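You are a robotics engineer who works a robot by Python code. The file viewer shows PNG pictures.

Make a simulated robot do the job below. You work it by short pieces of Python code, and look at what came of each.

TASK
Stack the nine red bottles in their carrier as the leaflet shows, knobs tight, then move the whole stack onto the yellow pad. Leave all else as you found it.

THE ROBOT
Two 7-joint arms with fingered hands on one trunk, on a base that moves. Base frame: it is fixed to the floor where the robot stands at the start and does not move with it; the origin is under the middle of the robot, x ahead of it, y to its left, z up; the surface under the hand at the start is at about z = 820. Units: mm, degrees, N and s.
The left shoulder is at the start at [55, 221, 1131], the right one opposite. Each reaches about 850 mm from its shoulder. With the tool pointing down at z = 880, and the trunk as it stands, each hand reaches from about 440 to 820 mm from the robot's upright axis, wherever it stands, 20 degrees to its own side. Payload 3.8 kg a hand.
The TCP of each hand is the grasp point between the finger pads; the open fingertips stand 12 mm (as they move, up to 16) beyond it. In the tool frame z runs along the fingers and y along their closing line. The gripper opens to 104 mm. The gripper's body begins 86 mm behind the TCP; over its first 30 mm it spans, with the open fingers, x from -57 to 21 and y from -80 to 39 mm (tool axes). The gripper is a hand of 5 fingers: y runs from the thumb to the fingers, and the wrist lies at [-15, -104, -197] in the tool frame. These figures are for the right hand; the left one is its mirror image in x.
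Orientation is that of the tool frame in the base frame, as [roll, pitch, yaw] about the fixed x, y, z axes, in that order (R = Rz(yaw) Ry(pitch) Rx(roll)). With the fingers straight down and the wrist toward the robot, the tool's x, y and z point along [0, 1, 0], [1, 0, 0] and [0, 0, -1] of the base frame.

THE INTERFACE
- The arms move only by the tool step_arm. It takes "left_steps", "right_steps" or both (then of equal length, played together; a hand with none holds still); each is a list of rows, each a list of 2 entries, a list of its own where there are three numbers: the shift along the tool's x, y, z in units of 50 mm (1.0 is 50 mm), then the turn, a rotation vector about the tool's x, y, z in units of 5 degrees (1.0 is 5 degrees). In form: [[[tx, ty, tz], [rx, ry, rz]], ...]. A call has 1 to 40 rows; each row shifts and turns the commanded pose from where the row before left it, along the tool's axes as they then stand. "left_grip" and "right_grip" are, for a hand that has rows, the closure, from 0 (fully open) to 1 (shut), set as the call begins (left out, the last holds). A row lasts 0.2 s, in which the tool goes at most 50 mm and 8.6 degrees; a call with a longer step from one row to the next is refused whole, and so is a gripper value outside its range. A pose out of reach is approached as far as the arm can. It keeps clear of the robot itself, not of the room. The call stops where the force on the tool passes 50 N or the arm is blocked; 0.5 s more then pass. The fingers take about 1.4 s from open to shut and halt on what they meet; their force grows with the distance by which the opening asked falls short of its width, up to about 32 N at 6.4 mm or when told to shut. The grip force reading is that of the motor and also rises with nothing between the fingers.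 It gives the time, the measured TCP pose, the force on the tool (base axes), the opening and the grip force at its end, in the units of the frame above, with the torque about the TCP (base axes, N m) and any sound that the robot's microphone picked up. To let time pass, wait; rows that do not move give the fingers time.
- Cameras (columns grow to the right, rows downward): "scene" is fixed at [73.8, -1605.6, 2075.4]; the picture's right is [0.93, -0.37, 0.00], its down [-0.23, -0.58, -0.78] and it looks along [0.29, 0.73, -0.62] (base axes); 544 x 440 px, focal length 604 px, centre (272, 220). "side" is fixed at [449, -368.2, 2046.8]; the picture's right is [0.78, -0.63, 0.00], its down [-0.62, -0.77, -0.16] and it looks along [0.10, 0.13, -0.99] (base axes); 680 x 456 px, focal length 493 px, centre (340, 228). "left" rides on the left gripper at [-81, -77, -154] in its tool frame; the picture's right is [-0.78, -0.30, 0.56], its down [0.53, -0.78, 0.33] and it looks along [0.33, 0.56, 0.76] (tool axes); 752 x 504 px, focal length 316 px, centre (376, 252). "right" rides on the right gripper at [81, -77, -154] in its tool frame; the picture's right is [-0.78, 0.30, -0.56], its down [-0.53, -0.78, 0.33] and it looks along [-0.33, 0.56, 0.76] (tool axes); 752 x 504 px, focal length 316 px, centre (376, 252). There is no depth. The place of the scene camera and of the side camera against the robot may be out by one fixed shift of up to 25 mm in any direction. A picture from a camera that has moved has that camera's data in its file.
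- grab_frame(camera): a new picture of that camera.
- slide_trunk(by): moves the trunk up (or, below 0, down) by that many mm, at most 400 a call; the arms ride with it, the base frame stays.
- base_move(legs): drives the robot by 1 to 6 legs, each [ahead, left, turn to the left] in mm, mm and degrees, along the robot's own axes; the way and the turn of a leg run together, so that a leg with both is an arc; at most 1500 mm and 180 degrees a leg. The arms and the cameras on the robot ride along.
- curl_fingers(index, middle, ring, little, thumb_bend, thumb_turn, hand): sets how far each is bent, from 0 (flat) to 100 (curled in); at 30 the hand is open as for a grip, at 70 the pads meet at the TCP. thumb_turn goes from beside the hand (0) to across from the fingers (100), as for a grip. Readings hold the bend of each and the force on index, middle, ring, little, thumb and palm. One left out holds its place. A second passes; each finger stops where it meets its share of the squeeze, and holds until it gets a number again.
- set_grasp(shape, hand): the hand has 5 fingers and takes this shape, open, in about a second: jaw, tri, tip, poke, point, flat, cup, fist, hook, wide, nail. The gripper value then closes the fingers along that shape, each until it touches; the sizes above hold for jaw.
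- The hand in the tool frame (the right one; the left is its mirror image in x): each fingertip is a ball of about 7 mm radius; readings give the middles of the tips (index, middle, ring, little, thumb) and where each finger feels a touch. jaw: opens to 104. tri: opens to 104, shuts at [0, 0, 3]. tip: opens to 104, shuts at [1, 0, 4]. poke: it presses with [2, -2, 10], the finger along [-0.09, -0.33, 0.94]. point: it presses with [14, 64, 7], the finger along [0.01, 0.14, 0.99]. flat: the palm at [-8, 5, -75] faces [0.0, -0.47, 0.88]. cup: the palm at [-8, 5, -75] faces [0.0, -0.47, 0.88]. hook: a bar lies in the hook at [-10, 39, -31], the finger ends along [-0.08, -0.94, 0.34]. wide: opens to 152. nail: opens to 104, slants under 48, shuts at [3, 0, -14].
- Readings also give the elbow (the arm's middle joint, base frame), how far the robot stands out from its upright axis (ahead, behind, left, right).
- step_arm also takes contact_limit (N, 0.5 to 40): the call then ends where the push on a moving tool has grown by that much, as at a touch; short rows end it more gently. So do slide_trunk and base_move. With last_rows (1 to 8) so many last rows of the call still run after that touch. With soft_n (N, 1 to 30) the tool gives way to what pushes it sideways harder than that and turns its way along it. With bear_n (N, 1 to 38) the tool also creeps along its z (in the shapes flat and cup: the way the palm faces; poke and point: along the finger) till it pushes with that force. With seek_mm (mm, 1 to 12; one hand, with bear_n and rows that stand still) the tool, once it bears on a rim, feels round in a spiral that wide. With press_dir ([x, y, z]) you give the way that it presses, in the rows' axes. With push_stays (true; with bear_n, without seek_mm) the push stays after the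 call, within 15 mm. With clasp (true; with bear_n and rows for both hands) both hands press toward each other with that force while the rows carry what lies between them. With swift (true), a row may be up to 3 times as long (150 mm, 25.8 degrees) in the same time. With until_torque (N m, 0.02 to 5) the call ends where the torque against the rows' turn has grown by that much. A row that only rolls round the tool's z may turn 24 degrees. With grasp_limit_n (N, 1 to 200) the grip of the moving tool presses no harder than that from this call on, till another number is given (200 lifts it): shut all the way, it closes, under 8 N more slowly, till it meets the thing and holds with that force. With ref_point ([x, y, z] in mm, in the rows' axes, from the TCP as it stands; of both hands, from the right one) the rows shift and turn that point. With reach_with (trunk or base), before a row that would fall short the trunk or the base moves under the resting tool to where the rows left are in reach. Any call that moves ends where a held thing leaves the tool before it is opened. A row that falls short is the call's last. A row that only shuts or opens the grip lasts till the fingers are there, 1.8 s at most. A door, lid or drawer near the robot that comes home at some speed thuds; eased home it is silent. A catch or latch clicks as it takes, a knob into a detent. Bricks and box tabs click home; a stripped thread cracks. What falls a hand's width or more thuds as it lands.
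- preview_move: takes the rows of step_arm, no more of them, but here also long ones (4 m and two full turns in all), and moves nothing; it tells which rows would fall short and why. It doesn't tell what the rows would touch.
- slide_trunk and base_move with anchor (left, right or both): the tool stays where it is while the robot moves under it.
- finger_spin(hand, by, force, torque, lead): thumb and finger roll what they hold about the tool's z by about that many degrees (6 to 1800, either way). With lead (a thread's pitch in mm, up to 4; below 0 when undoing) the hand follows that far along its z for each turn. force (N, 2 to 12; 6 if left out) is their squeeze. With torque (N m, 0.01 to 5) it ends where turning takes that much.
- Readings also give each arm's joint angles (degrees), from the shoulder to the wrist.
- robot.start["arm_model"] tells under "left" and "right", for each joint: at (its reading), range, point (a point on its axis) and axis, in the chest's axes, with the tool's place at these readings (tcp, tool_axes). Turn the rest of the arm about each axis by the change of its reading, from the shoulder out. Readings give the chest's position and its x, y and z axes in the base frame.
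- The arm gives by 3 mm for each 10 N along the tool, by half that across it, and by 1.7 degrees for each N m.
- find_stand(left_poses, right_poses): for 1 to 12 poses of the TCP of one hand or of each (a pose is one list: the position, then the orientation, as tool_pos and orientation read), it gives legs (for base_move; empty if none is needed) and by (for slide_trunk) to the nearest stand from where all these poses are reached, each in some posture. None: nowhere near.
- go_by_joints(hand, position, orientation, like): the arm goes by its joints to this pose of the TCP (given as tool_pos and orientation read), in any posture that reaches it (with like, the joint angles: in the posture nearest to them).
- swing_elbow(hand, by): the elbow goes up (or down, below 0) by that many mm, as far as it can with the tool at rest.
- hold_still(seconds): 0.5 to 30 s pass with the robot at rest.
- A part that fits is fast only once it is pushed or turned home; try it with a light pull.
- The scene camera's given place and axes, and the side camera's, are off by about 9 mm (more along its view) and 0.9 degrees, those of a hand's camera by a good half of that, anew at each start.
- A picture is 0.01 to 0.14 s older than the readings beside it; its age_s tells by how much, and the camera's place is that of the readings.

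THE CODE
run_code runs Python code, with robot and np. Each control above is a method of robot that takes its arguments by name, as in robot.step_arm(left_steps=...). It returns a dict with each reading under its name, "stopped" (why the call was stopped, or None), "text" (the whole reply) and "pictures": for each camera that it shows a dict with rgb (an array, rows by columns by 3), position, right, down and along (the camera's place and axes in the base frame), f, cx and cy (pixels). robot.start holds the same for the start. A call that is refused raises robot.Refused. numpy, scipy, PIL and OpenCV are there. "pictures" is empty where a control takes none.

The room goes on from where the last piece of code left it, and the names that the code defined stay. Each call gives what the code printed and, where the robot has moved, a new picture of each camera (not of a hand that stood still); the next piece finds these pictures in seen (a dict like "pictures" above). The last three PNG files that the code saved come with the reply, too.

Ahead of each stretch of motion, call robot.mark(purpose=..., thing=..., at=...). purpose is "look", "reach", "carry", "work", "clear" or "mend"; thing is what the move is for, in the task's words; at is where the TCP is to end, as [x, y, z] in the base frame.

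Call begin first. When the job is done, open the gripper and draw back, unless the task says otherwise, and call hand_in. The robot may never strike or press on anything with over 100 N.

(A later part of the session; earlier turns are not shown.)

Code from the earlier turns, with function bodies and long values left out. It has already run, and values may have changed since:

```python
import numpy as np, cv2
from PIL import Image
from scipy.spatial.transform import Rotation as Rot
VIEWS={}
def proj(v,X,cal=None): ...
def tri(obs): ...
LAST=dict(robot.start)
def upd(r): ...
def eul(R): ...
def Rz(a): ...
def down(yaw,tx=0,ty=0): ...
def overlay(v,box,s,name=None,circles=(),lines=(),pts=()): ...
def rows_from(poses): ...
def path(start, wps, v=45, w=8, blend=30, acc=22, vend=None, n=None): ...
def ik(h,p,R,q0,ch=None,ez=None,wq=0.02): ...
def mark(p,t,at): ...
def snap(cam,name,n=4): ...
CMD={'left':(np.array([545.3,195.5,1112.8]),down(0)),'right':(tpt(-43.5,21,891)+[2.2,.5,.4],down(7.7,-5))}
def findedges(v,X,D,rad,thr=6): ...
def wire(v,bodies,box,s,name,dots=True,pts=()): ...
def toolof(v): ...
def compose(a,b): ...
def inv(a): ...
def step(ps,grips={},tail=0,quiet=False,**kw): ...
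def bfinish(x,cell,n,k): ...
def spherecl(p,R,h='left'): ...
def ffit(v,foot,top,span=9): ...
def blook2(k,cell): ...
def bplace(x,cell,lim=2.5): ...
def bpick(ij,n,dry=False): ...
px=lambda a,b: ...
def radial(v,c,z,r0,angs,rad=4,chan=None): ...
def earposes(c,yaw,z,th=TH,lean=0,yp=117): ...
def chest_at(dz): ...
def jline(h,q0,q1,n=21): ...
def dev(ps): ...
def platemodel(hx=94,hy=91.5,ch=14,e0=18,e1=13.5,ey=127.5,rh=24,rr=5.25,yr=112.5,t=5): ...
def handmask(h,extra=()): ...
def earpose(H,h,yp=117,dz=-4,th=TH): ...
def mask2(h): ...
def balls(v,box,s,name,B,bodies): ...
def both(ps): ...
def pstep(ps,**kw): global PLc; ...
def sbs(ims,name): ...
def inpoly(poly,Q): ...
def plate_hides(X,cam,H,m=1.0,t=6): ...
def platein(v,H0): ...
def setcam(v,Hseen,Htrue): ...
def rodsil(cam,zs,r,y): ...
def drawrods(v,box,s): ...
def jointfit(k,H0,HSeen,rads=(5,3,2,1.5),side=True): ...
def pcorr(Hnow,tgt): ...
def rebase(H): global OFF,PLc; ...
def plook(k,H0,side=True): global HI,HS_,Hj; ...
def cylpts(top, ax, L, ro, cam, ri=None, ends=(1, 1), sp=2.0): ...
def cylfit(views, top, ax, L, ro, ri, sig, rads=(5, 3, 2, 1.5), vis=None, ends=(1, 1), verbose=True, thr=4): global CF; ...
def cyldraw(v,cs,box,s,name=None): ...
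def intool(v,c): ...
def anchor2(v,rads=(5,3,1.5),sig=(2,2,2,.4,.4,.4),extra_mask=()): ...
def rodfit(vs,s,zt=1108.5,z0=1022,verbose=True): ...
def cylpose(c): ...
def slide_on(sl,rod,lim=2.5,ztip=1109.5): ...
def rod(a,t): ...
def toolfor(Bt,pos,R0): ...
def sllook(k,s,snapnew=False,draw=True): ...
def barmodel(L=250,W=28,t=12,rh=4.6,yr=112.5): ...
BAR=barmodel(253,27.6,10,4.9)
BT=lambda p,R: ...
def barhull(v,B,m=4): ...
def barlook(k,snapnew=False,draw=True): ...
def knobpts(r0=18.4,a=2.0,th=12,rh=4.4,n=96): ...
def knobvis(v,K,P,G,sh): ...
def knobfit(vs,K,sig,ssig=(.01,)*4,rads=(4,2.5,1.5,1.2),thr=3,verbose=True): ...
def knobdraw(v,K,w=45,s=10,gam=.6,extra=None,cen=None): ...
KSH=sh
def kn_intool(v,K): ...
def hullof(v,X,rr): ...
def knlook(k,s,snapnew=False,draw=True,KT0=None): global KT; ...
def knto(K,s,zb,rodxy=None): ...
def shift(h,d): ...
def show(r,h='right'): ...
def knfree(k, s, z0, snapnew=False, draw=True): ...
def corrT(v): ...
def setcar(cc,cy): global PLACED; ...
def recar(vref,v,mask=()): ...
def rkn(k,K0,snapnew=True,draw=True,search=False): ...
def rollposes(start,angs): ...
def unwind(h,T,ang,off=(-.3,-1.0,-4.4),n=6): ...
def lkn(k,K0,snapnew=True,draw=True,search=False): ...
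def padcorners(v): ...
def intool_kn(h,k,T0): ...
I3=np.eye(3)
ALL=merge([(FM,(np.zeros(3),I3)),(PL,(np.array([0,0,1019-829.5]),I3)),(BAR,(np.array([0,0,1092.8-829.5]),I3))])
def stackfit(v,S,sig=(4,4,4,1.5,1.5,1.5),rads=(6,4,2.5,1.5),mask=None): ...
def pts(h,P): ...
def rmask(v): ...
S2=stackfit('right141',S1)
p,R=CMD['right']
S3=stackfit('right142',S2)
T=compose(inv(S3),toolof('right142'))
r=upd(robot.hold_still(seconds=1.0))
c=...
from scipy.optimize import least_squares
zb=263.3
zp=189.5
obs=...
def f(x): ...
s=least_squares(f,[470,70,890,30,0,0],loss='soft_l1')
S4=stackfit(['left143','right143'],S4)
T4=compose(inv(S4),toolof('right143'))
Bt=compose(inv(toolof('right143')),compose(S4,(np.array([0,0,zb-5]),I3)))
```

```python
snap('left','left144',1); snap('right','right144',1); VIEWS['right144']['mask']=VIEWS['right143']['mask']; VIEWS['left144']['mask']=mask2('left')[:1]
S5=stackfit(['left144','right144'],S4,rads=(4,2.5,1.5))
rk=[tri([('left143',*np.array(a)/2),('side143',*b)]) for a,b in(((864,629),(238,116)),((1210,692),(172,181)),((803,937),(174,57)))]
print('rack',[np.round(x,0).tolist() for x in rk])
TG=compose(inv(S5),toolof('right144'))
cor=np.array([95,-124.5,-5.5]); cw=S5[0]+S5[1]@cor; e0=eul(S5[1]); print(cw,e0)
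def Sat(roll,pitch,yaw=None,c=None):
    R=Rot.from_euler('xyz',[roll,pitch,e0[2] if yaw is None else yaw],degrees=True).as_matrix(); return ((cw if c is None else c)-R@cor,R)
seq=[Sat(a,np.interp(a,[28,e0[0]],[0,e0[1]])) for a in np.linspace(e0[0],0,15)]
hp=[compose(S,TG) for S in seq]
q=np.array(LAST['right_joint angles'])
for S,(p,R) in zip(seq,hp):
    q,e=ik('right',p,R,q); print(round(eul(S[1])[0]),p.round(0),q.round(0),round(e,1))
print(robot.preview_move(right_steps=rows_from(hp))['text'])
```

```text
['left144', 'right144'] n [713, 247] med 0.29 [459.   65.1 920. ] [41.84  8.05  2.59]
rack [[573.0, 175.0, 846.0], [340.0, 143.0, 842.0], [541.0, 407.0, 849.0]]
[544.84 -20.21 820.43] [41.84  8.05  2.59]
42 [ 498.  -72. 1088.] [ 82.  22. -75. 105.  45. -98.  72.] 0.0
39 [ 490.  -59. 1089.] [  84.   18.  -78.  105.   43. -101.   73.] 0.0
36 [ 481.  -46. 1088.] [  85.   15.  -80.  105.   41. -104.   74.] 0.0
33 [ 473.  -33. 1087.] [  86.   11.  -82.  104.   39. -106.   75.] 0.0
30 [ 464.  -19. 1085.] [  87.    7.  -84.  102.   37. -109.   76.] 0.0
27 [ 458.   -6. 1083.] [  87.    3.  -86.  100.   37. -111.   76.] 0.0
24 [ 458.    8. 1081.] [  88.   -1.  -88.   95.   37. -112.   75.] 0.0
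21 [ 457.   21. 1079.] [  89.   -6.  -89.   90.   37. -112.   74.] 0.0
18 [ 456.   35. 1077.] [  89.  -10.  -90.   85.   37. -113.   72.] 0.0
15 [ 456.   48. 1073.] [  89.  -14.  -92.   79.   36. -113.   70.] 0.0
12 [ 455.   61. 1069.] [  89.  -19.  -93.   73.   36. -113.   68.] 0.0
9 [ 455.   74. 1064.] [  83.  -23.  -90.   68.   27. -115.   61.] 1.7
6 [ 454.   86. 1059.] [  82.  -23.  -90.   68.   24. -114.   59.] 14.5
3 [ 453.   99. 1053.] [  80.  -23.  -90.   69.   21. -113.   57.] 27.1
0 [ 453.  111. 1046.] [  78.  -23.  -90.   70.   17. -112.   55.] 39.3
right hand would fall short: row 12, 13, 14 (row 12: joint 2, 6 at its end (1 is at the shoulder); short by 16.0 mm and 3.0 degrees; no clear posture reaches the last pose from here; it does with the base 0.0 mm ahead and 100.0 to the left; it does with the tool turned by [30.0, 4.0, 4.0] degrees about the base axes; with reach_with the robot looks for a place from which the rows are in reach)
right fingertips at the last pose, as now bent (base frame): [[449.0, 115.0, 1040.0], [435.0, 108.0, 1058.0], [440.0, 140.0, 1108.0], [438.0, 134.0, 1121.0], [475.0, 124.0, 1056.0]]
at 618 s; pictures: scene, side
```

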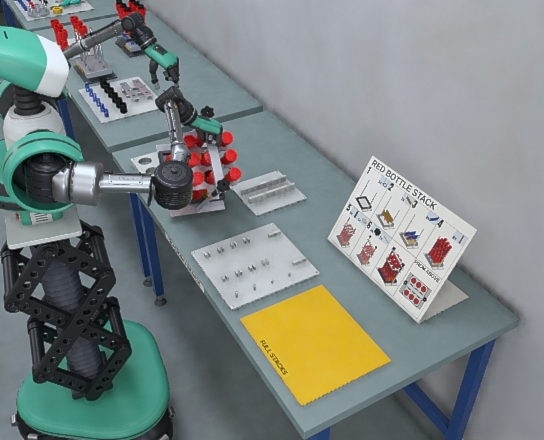

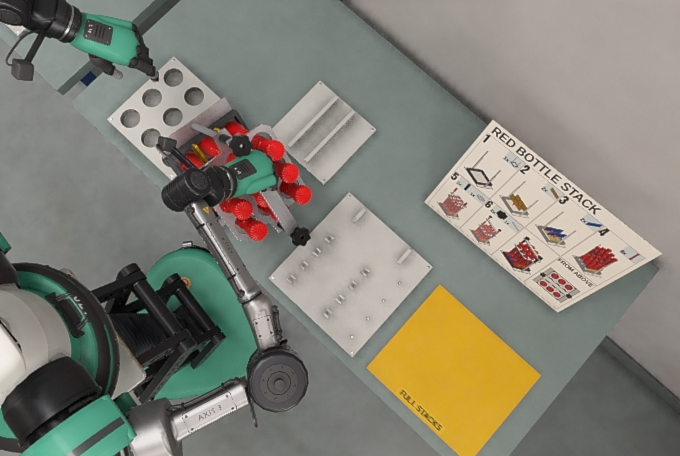

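```python
snap('left','left145',1); snap('right','right145',1); VIEWS['right145']['mask']=VIEWS['right143']['mask']; VIEWS['left145']['mask']=mask2('left')[:1]
RMK=VIEWS['right143']['mask']
S5=stackfit(['left145','right145'],S5,rads=(4,2))
Hm=toolof('right145'); TG=compose(inv(S5),Hm); cw=S5[0]+S5[1]@cor; e0=eul(S5[1]); print(cw,e0,Hm[0],CMD['right'][0])
u=(1-np.cos(np.linspace(0,np.pi,17)))/2
seq=[Sat(e0[0]+(25-e0[0])*a,e0[1]*(1-a)) for a in u]
pr=[compose(compose(compose(S,TG),inv(Hm)),CMD['right']) for S in seq]
pl=path(CMD['left'],[(np.array([395,375,1190.]),down(-55))],32,8,30,14); pl=pl+[pl[-1]]*(len(pr)-len(pl))
t=robot.preview_move(left_steps=rows_from(pl),right_steps=rows_from(pr))['text']; print(t[:200])
if t.startswith('every row'):
    mark('mend','stack',pr[-1][0])
    r=step({'left':pl,'right':pr},{},tail=2)
    print(r['right_mean force'],r['right_fingertips'],r.get('right_touch'))
    snap('left','left146',1); snap('right','right146',1); VIEWS['right146']['mask']=RMK; VIEWS['left146']['mask']=mask2('left')[:1]
    S6=stackfit(['left146','right146'],compose(toolof('right146'),inv(TG)),rads=(9,6,4,2))
    T=compose(inv(S6),toolof('right146')); print('tool in stack',(T[0]+[0,0,829.5]).round(1),np.round(eul(T[1]),1),'was',(TG[0]+[0,0,829.5]).round(1),np.round(eul(TG[1]),1))
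    print([(S6[0]+S6[1]@[a*95,b*124.5,-5.5]).round(0).tolist() for b in(-1,1) for a in(1,-1)])
    wire('left146',[(ALL,S6)],(300,0,752,400),3,'a.png')
```

```text
['left145', 'right145'] n [718, 346] med 0.37 [458.2  65.9 921.1] [41.89  8.53  2.62]
[543.15 -19.33 820.74] [41.89  8.53  2.62] [ 500.02  -71.73 1088.32] [ 498.06  -72.82 1086.46]
every row is in reach
left fingertips at the last pose, as now bent (base frame): [[413.0, 348.0, 1187.0], [400.0, 382.0, 1239.0], [411.0, 395.0, 1248.0], [420.0, 402.0, 1253.0], [375.0, 403.0, 1189.0
t 626.1 stopped: None
left [393.7, 374.4, 1191.8] [179.9, 0.0, 35.0] F [-0.7, -0.4, 0.0] T [0.02, -0.04, 0.0] gap 50.1 ff [0.1, 0.1, 0.0, 0.0, 0.0, 0.0] err [-1.3 -0.6  1.8] rows 16 q [ 63  95 -41  92 124 -87 -52]
right [454.5, 1.7, 1080.7] [168.7, 22.1, 88.6] F [-2.0, 2.5, -0.5] T [-1.41, -1.23, -0.28] gap 0.0 ff [0.0, 0.0, 0.0, 0.0, 0.1, 0.0] err [-1.2 -0.1  0.3] rows 16 q [  97    0  -95   97   47 -107   83]
[-0.68, 2.27, 0.69] [[7.1, -7.7, 0.4], [-10.4, -17.3, -10.1], [-25.4, -3.0, -66.3], [-37.6, -5.6, -71.0], [1.5, 23.9, -12.4]] None
['left146', 'right146'] n [579, 374] med 0.54 [444.4  82.8 876.2] [24.19 -0.02  1.69]
tool in stack [   9.7    9.  1049.5] [167.2  46.6  86. ] was [  10.3   10.2 1049.6] [167.2  46.3  85.9]
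[[543.0, -26.0, 820.0], [353.0, -31.0, 820.0], [536.0, 201.0, 922.0], [346.0, 196.0, 922.0]]
at 627 s; pictures: scene, right, left, side, a.png
```

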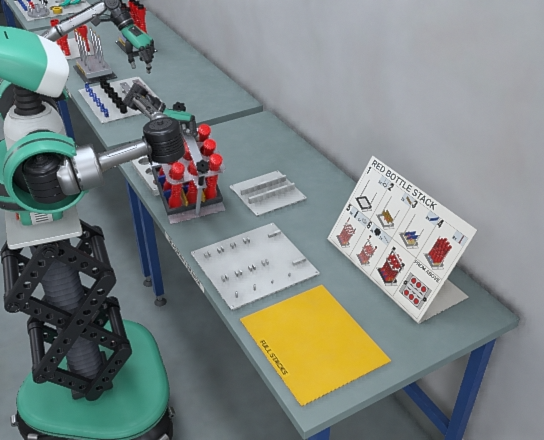

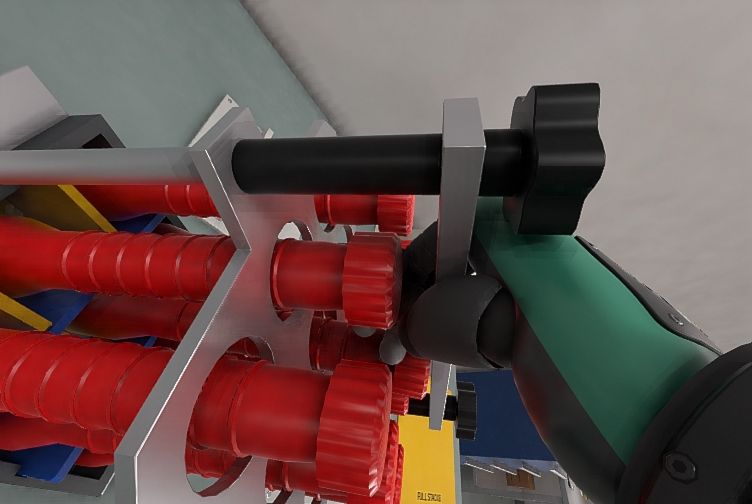

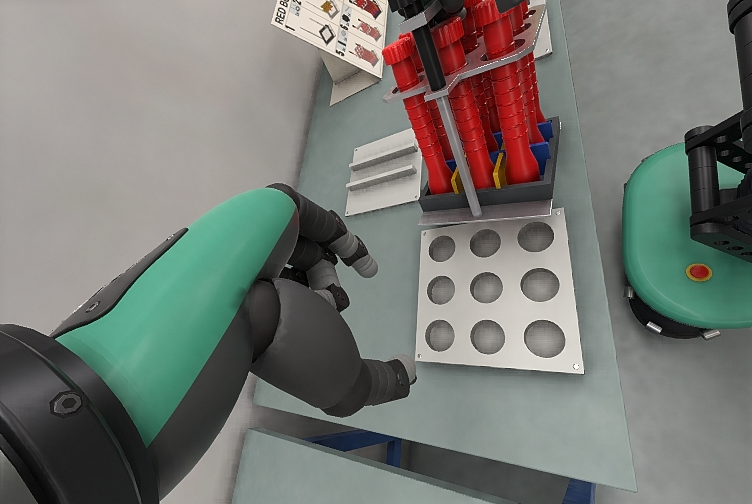

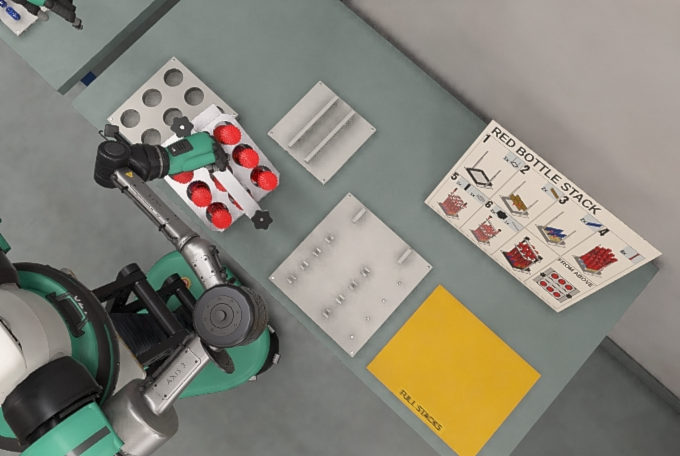

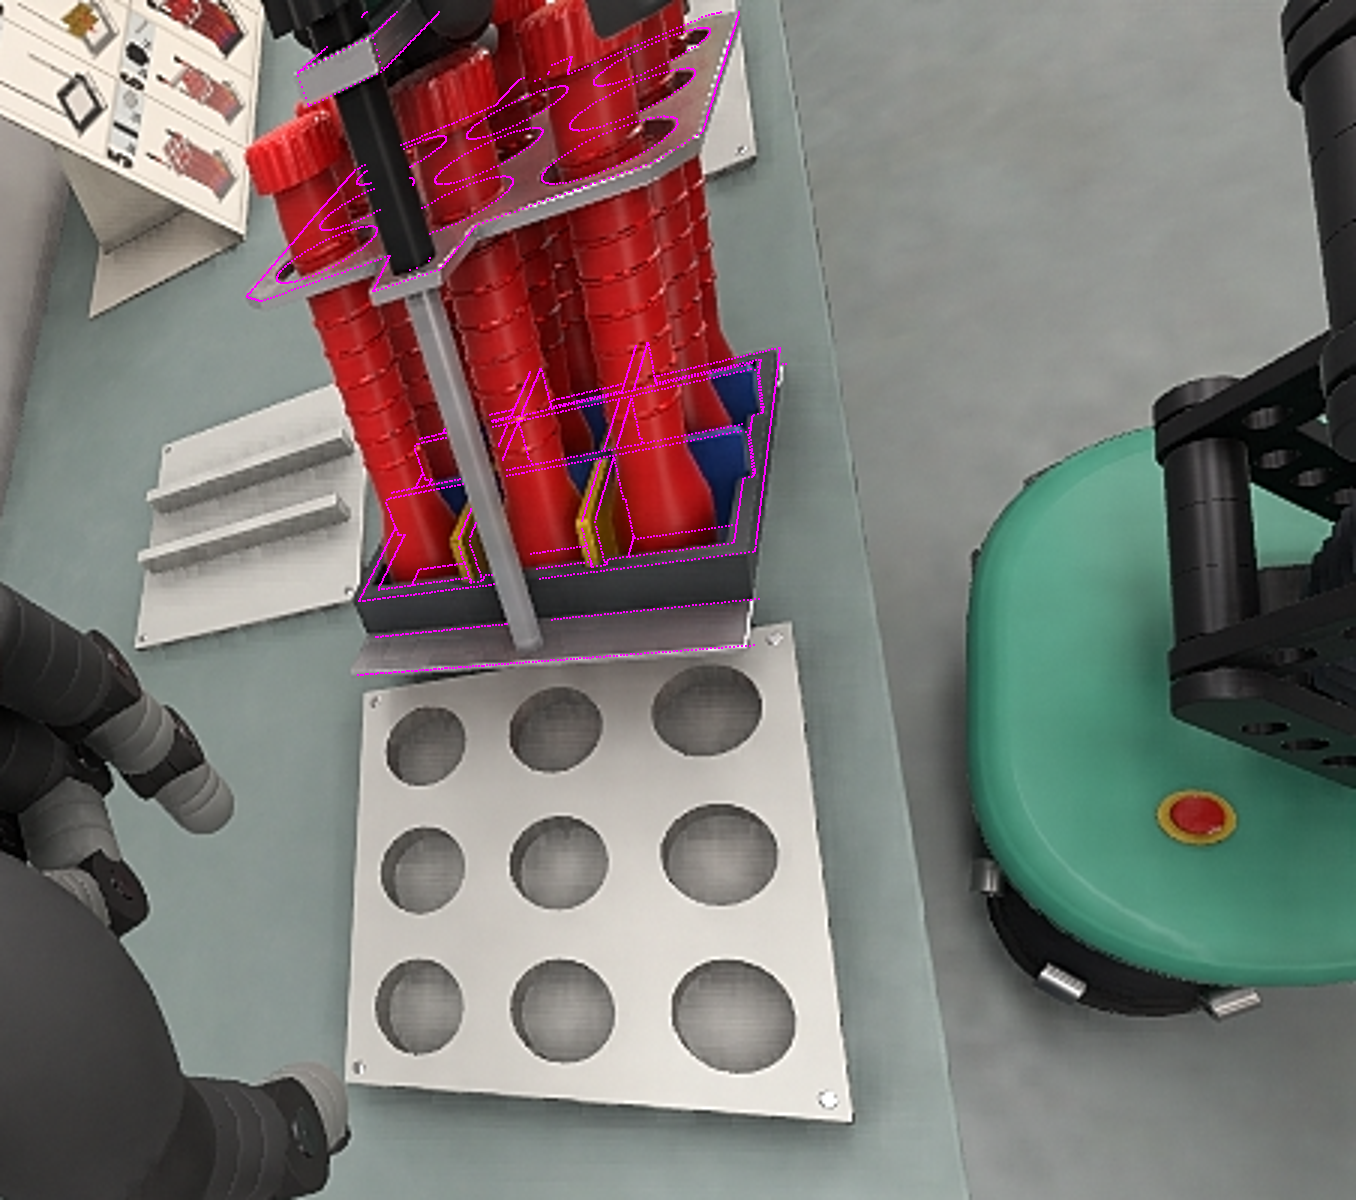

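```python
TG=T; Hm=toolof('right146'); e0=eul(S6[1])
def Sfor(roll,yaw,xy,zlow,pitch=0):
    R=Rot.from_euler('xyz',[roll,pitch,yaw],degrees=True).as_matrix()
    lo=min((R@[a*95,b*124.5,-5.5])[2] for a in(1,-1) for b in(1,-1)); c=R@[0,0,125.]
    return (np.array([xy[0]-c[0],xy[1]-c[1],zlow-lo]),R)
com=S6[0]+S6[1]@[0,0,125.]; print(com)
u=(1-np.cos(np.linspace(0,np.pi,9)))/2
seq=[Sfor(e0[0]-3*a,e0[2],com[:2]+a*np.array([2,-3]),820.3+12*a,e0[1]) for a in u]
pr=[compose(compose(compose(S,TG),inv(Hm)),CMD['right']) for S in seq]; pr[0]=CMD['right']
t=robot.preview_move(right_steps=rows_from(pr))['text']; print(t[:100])
def stlook(k,S0=None,vs=('left','right'),draw='left'):
    for c in vs: snap(c,f'{c}{k}',1); VIEWS[f'{c}{k}']['mask']=RMK if c=='right' else mask2('left')[:1] if c=='left' else []
    v=f'right{k}'; S=stackfit([f'{c}{k}' for c in vs],compose(toolof(v),inv(TG)),rads=(9,6,4,2))
    T=compose(inv(S),toolof(v)); print('tool in stack',(T[0]+[0,0,829.5]).round(1),np.round(eul(T[1]),1),'was',(TG[0]+[0,0,829.5]).round(1),np.round(eul(TG[1]),1))
    print([(S[0]+S[1]@[a*95,b*124.5,-5.5]).round(0).tolist() for b in(-1,1) for a in(1,-1)])
    if draw=='left': wire(f'left{k}',[(ALL,S)],(300,0,752,400),3,'a.png')
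    elif draw: wire(v,[(ALL,S)],(0,0,752,504),2,'a.png')
    return S,T
if t.startswith('every row'):
    r=step({'right':pr},{},tail=3)
    print(r['right_mean force'],r['right_fingertips'],r.get('right_touch'))
    S7,T=stlook(147)
```

```text
[445.81  31.66 990.2 ]
every row is in reach
right fingertips at the last pose, as now bent (base frame): [[447.0, 8.0, 108
t 631.7 stopped: None
right [461.7, 2.3, 1083.6] [168.5, 24.9, 88.8] F [-3.6, 0.0, -7.2] T [-0.26, -0.58, -0.03] gap 0.0 ff [0.4, 0.0, 0.3, 0.0, 6.9, 0.1] err [ 4.1 -1.3 -7. ] rows 8 q [  98   -2  -95   95   47 -108   81]
[0.76, 0.52, -13.54] [[6.5, -8.9, -0.7], [-10.3, -17.2, -9.0], [-26.1, -3.2, -66.1], [-37.6, -5.6, -71.0], [0.7, 21.6, -11.8]] [[9.8, 16.3, -57.9], None, None, None, [-0.4, -15.0, -53.1]]
['left147', 'right147'] n [302, 139] med 0.81 [454.8  78.8 874.4] [23.21 -1.87  1.37]
tool in stack [  10.5   11.7 1051.7] [169.6  48.4  87.7] was [   9.7    9.  1049.5] [167.2  46.6  86. ]
[[554.0, -31.0, 823.0], [364.0, -36.0, 817.0], [545.0, 198.0, 921.0], [356.0, 193.0, 915.0]]
at 632 s; pictures: scene, right, side, a.png
```

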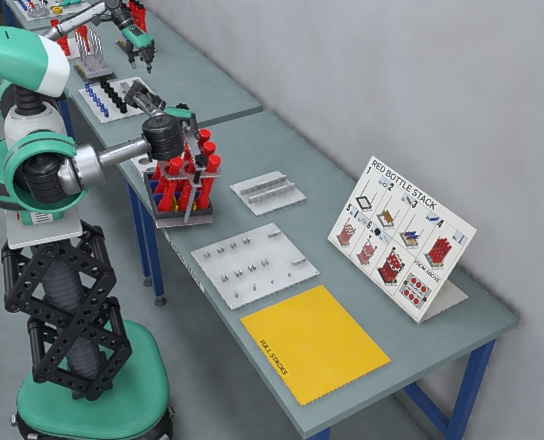

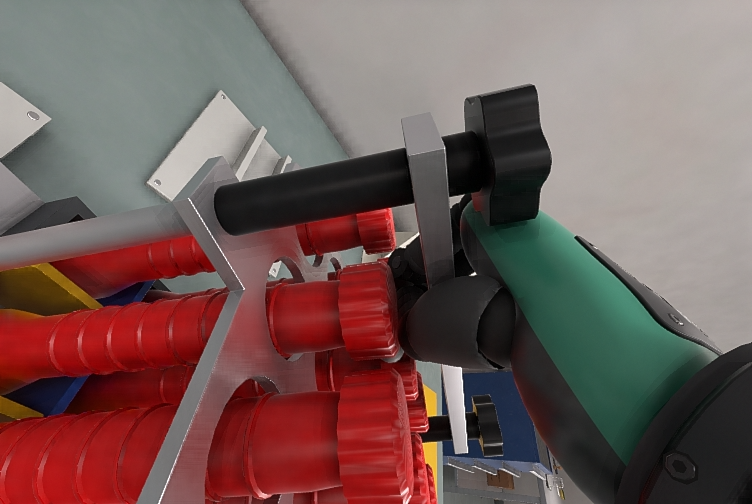

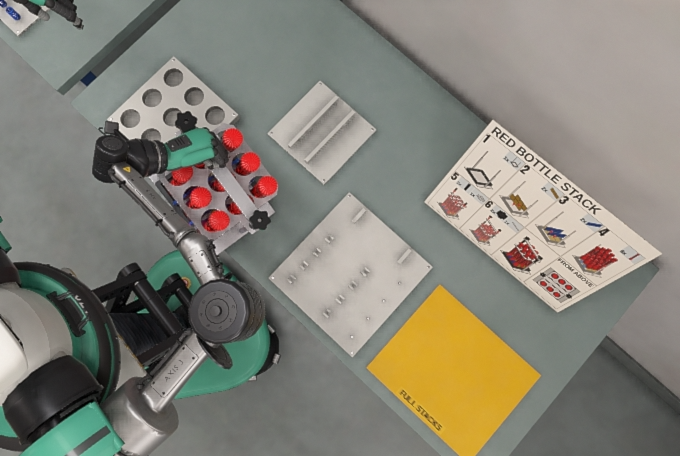

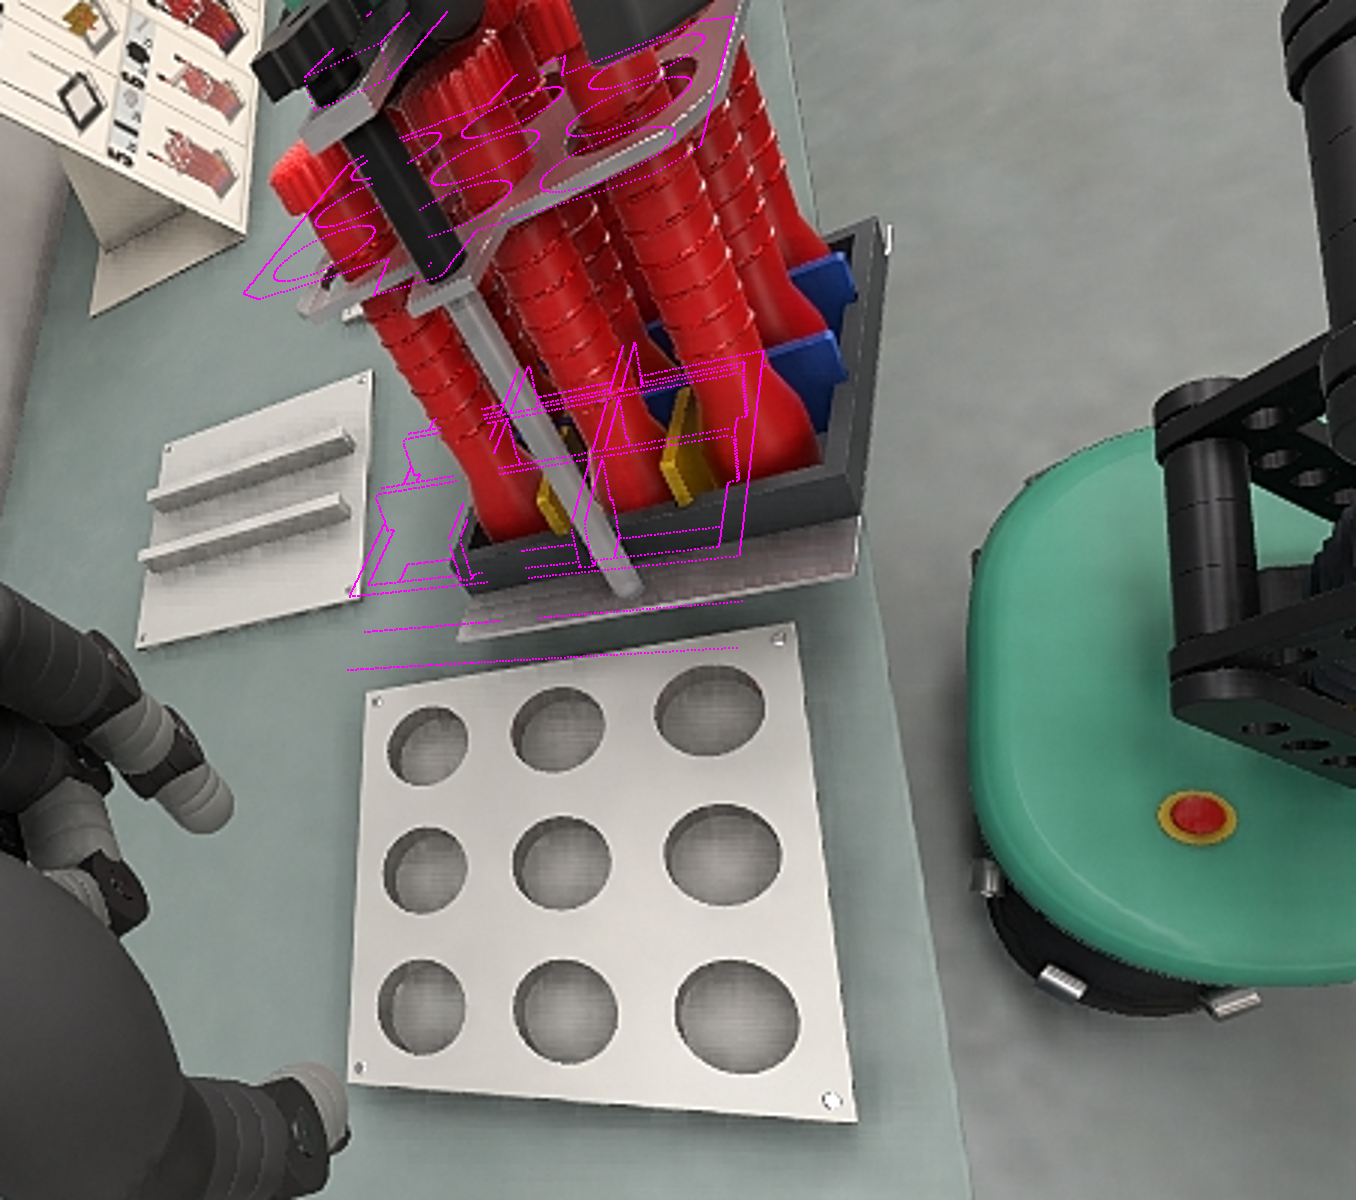

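```python
r=upd(robot.hold_still(seconds=0.6)); show(r)
for c in('right','left','scene','side'): snap(c,c+'148',1)
overlay('scene148',(120,70,300,270),5,'a.png')
overlay('left148',(300,0,752,400),3,'b.png')
Image.fromarray(VIEWS['right148']['rgb']).resize((1504,1008),Image.BICUBIC).save('c.png')
```

```text
clock: 635.5
right_tool_pos: [457.4, 2.0, 1086.7]
right_orientation: [169.5, 25.3, 88.8]
right_ft_force: [1.2, 1.3, -12.2]
right_mean force: [-2.33, 1.17, -8.66]
right_torque: [-1.15, -0.68, -0.08]
right_finger_gap: 0.0
right_finger_force: 32.3
right_shape: tri
right_bend: [76.0, 79.0, 100.0, 100.0, 88.0, 100.0]
right_finger forces: [0.1, 0.0, 0.1, 0.1, 0.0, 0.1]
right_fingertips: [[4.0, -12.1, -2.7], [-10.2, -18.3, -9.2], [-26.1, -3.2, -66.1], [-39.1, -4.9, -70.6], [-1.2, 22.3, -11.9]]
right_joint angles: [98.1, -2.6, -95.0, 93.8, 47.8, -108.4, 79.9]
right_elbow: [325.6, -261.8, 1278.8]
at 636 s; pictures: scene, side, a.png, b.png, c.png
```

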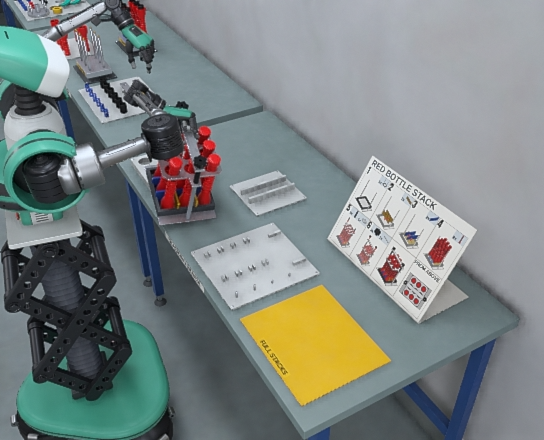

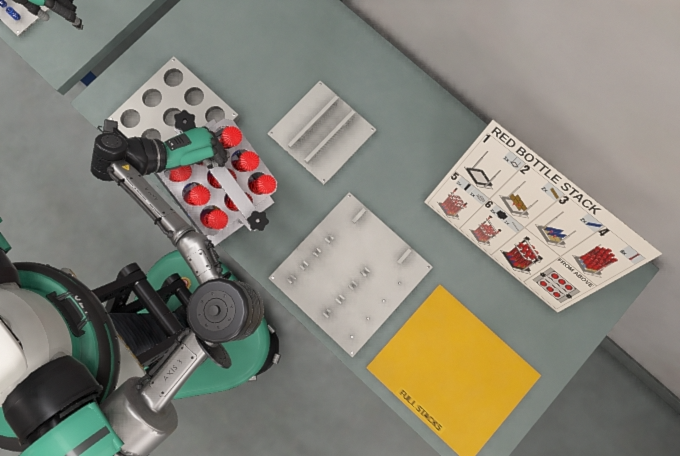

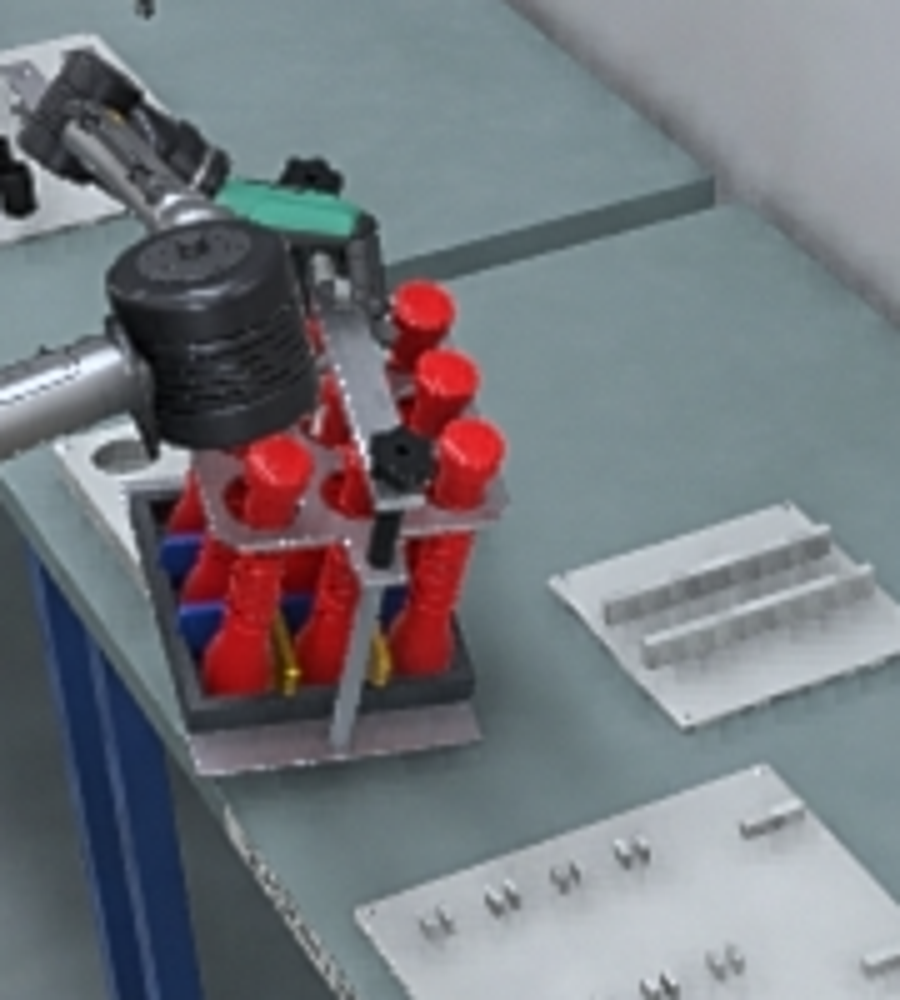

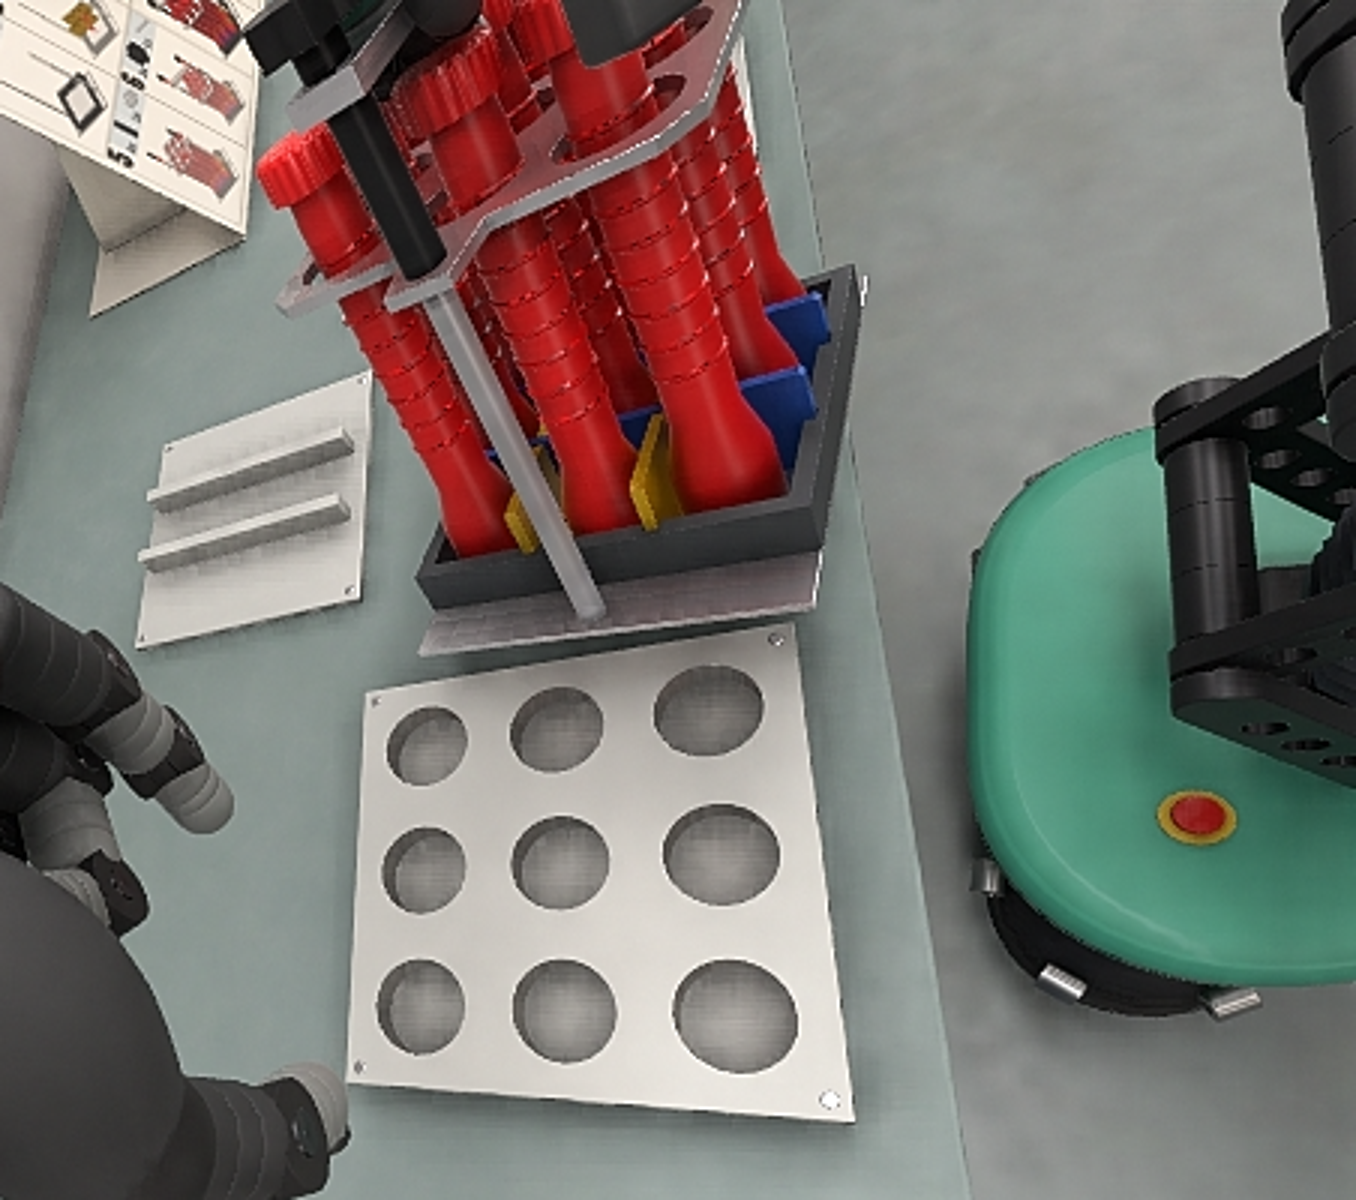

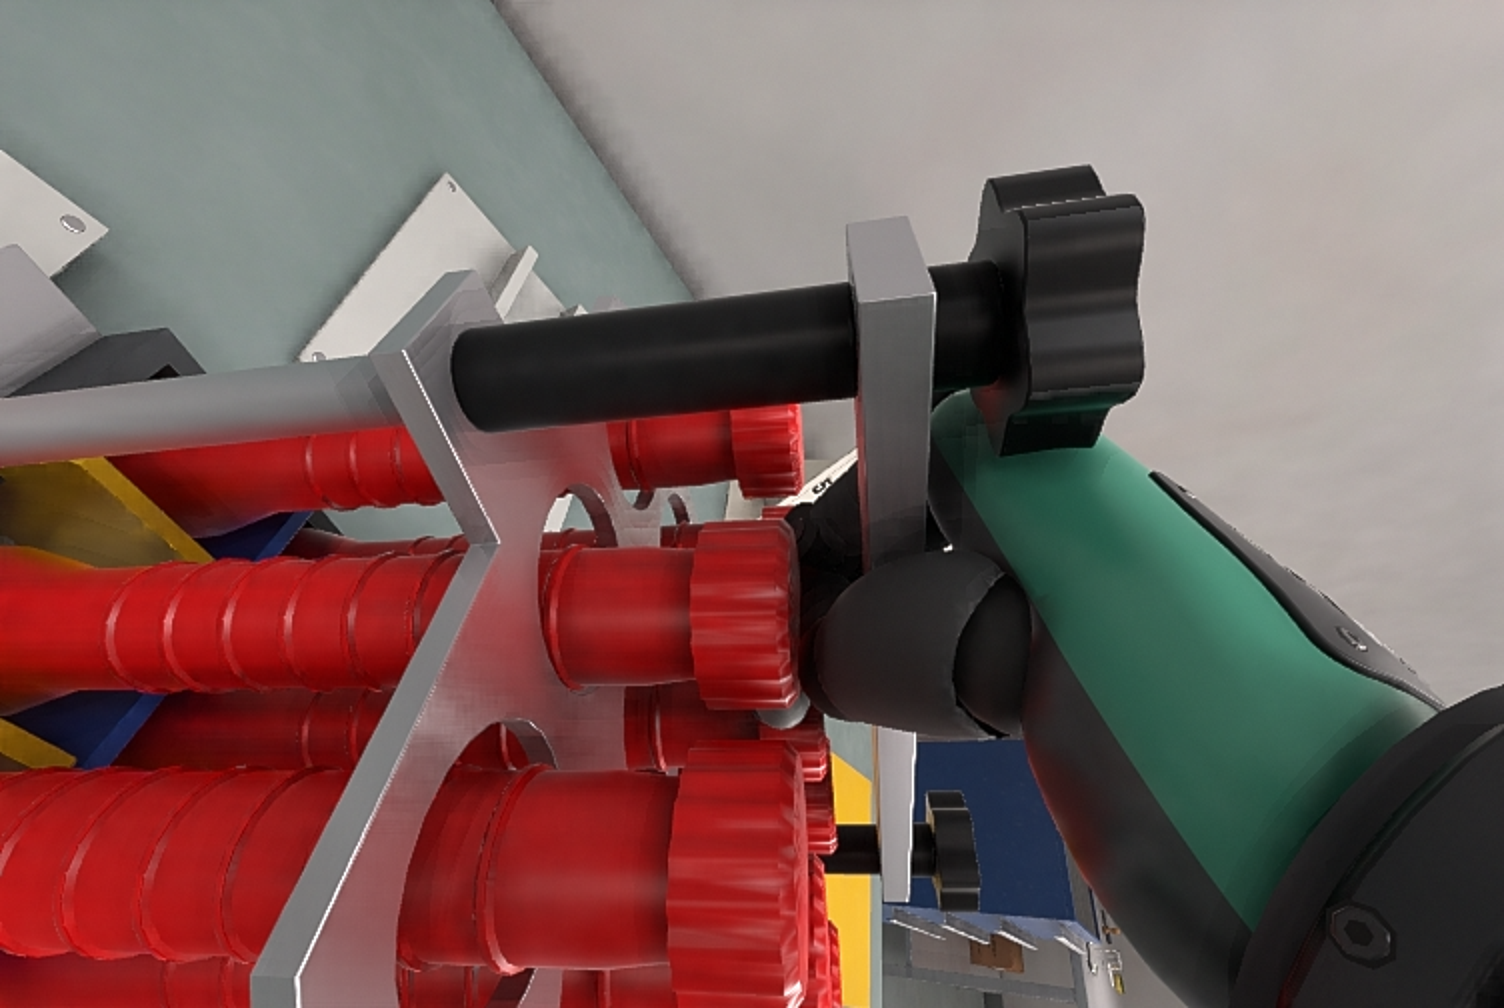

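```python
def ptfit(obs,x0):
    def f(x):
        R=Rot.from_euler('xyz',x[3:],degrees=True).as_matrix(); return np.concatenate([proj(v,x[:3]+R@np.array(X,float)).ravel()-np.array(uv) for v,uv,X in obs])
    s=least_squares(f,x0,loss='soft_l1'); print(s.x.round(1),np.abs(s.fun).max().round(1)); return (s.x[:3],Rot.from_euler('xyz',s.x[3:],degrees=True).as_matrix())
obs=[('right148',(864/2,302/2),(-13.8,126.5,zb-10)),('right148',(934/2,292/2),(-13.8,126.5,zb)),('right148',(404/2,350/2),(-14,128,zp)),('right148',(499/2,543/2),(-18,92,zp)),('right148',(299/2,978/2),(-80,92,zp)),
 ('left148',(300+814/3,604/3),(-95,124.5,0)),('left148',(300+419/3,652/3),(95,124.5,0)),('left148',(300+867/3,277/3),(-95,-124.5,0)),('scene148',(120+198/5,70+772/5),(-95,-124.5,0)),('scene148',(120+480/5,70+738/5),(95,-124.5,0))]
S8=ptfit(obs,[420,60,890,22,9,0])
VIEWS['right148']['mask']=RMK; VIEWS['left148']['mask']=mask2('left')[:1]
S8=stackfit(['left148','right148'],S8,rads=(5,3,2))
T=compose(inv(S8),toolof('right148')); print('tool in stack',(T[0]+[0,0,829.5]).round(1),np.round(eul(T[1]),1))
print([(S8[0]+S8[1]@[a*95,b*124.5,-5.5]).round(0).tolist() for b in(-1,1) for a in(1,-1)], 'com',(S8[0]+S8[1]@[0,0,125]).round(0),'thumb',(S8[0]+S8[1]@[-14,47,253]).round(0))
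for v,S in(('right143',S4),('right146',S6),('right148',S8)):
    best=None
    for a in range(-10,50,6):
        K0=compose(S,(np.array([0,112.5,288.5]),Rz(a))); old=VIEWS[v]['mask']; VIEWS[v]['mask']=[]
        P,D,G=knobpts(*KSH); i=np.where(knobvis(v,K0,P,G,KSH)&(G<2))[0]; e,n,g=findedges(v,K0[0]+P[i]@K0[1].T,D[i]@K0[1].T,5,8); sc=np.where(g,np.abs(((proj(v,K0[0]+P[i]@K0[1].T)-e)*n).sum(1)),5).mean(); VIEWS[v]['mask']=old
        if best is None or sc<best[0]: best=(round(sc,2),a)
    print(v,best)
wire('left148',[(ALL,S8)],(300,0,752,400),3,'a.png')
```

```text
[413.   57.9 877.3  18.1   7.7   0.3] 3.9
['left148', 'right148'] n [579, 309] med 0.46 [413.7  58.  876.8] [18.08  7.58  0.15]
tool in stack [  16.5   15.  1049.4] [159.1  43.   84.2]
[[502.0, -58.0, 821.0], [314.0, -59.0, 846.0], [512.0, 178.0, 897.0], [324.0, 178.0, 922.0]] com [429.  19. 995.] thumb [ 434.   24. 1132.]
right143 (np.float64(3.83), -4)
right146 (np.float64(3.69), 14)
right148 (np.float64(3.18), -10)
at 636 s; pictures: a.png
```

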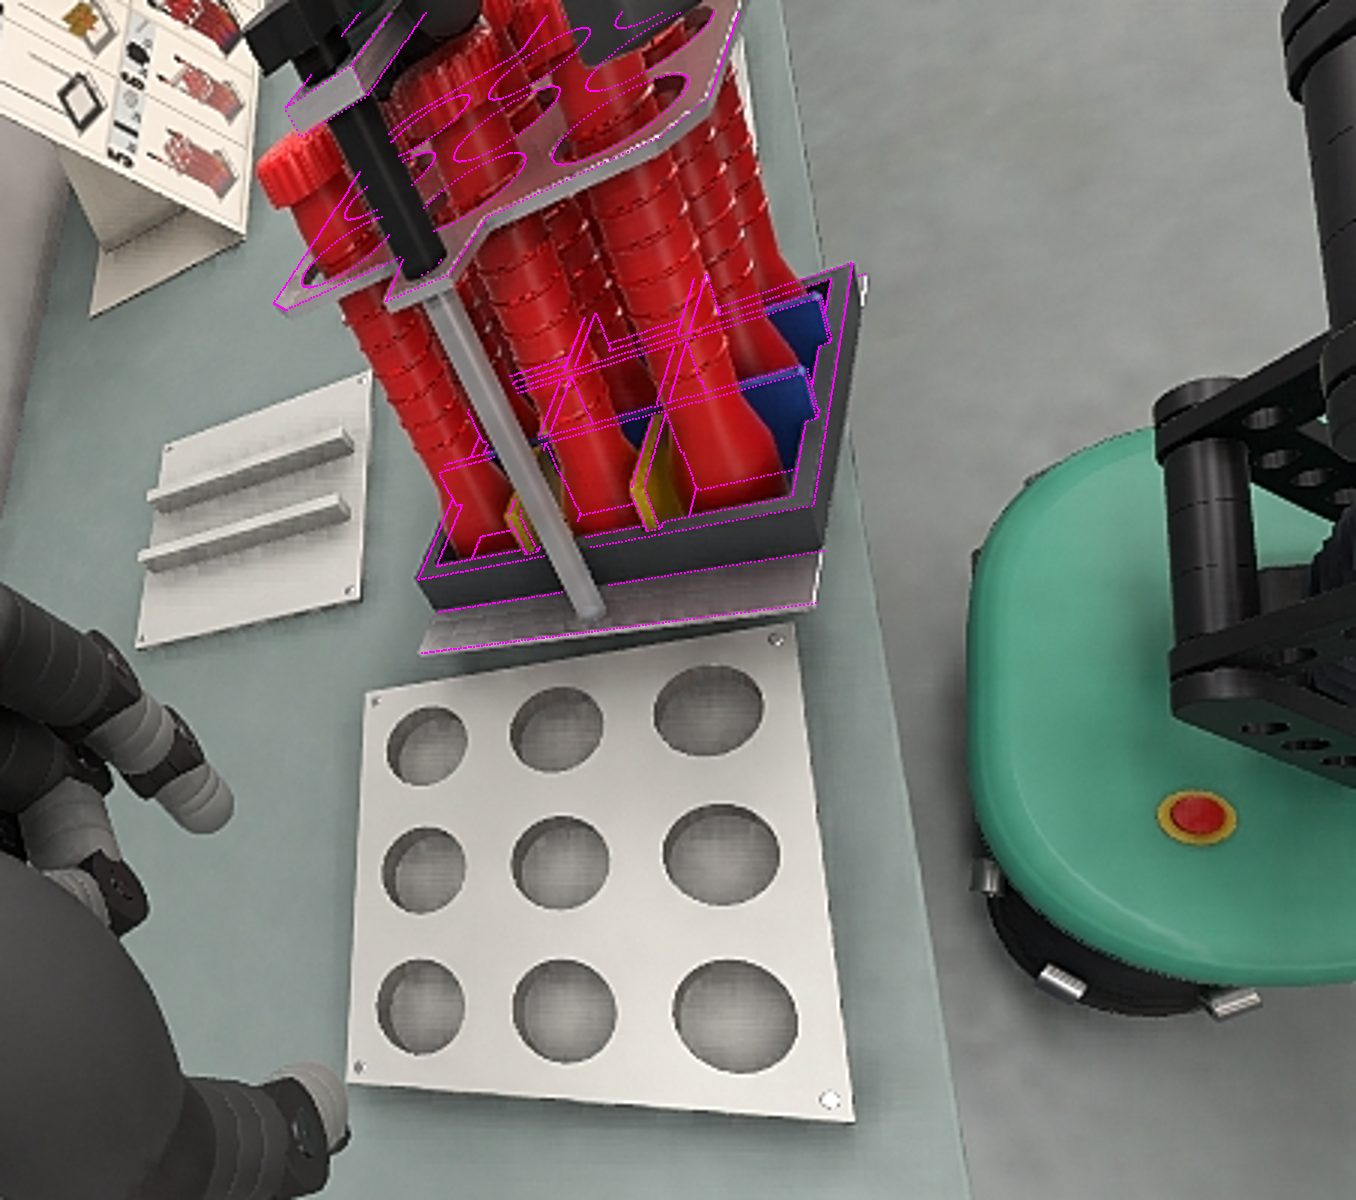

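```python
TG=T
p,R=CMD['right']
pr=path(CMD['right'],[p+[3,-2,16],p+[35,-25,26]],4.5,8,12,1.2)
t=robot.preview_move(right_steps=rows_from(pr))['text']; print(len(pr),t[:60])
if t.startswith('every row'):
    r=step({'right':pr},{},tail=6)
    print(r['right_mean force'],r['right_fingertips'],r.get('right_touch'))
    S9,T=stlook(149)
```

```text
17 every row is in reach
right fingertips at the last pose, as 
t 643.7 stopped: None
right [497.2, -22.0, 1107.3] [167.5, 23.7, 88.3] F [3.9, -1.4, -25.1] T [0.28, -2.5, -0.03] gap 0.0 ff [0.0, 0.1, 0.0, 0.1, 0.1, 0.1] err [ 4.6 -0.6 -9.3] rows 16 q [ 104    3  -97   94   50 -102   78]
[0.14, -0.21, -19.19] [[7.6, -5.7, 0.7], [-10.0, -19.8, -8.3], [-25.1, -3.0, -67.1], [-39.1, -4.9, -70.6], [1.4, 20.6, -11.9]] None
['left149', 'right149'] n [305, 177] med 0.77 [459.8  33.4 894.5] [19.97  5.43  2.39]
tool in stack [  13.4   20.4 1051. ] [158.7  43.2  82. ] was [  16.5   15.  1049.4] [159.1  43.   84.2]
[[555.0, -78.0, 838.0], [366.0, -86.0, 856.0], [553.0, 156.0, 923.0], [364.0, 148.0, 941.0]]
at 644 s; pictures: scene, right, side, a.png
```

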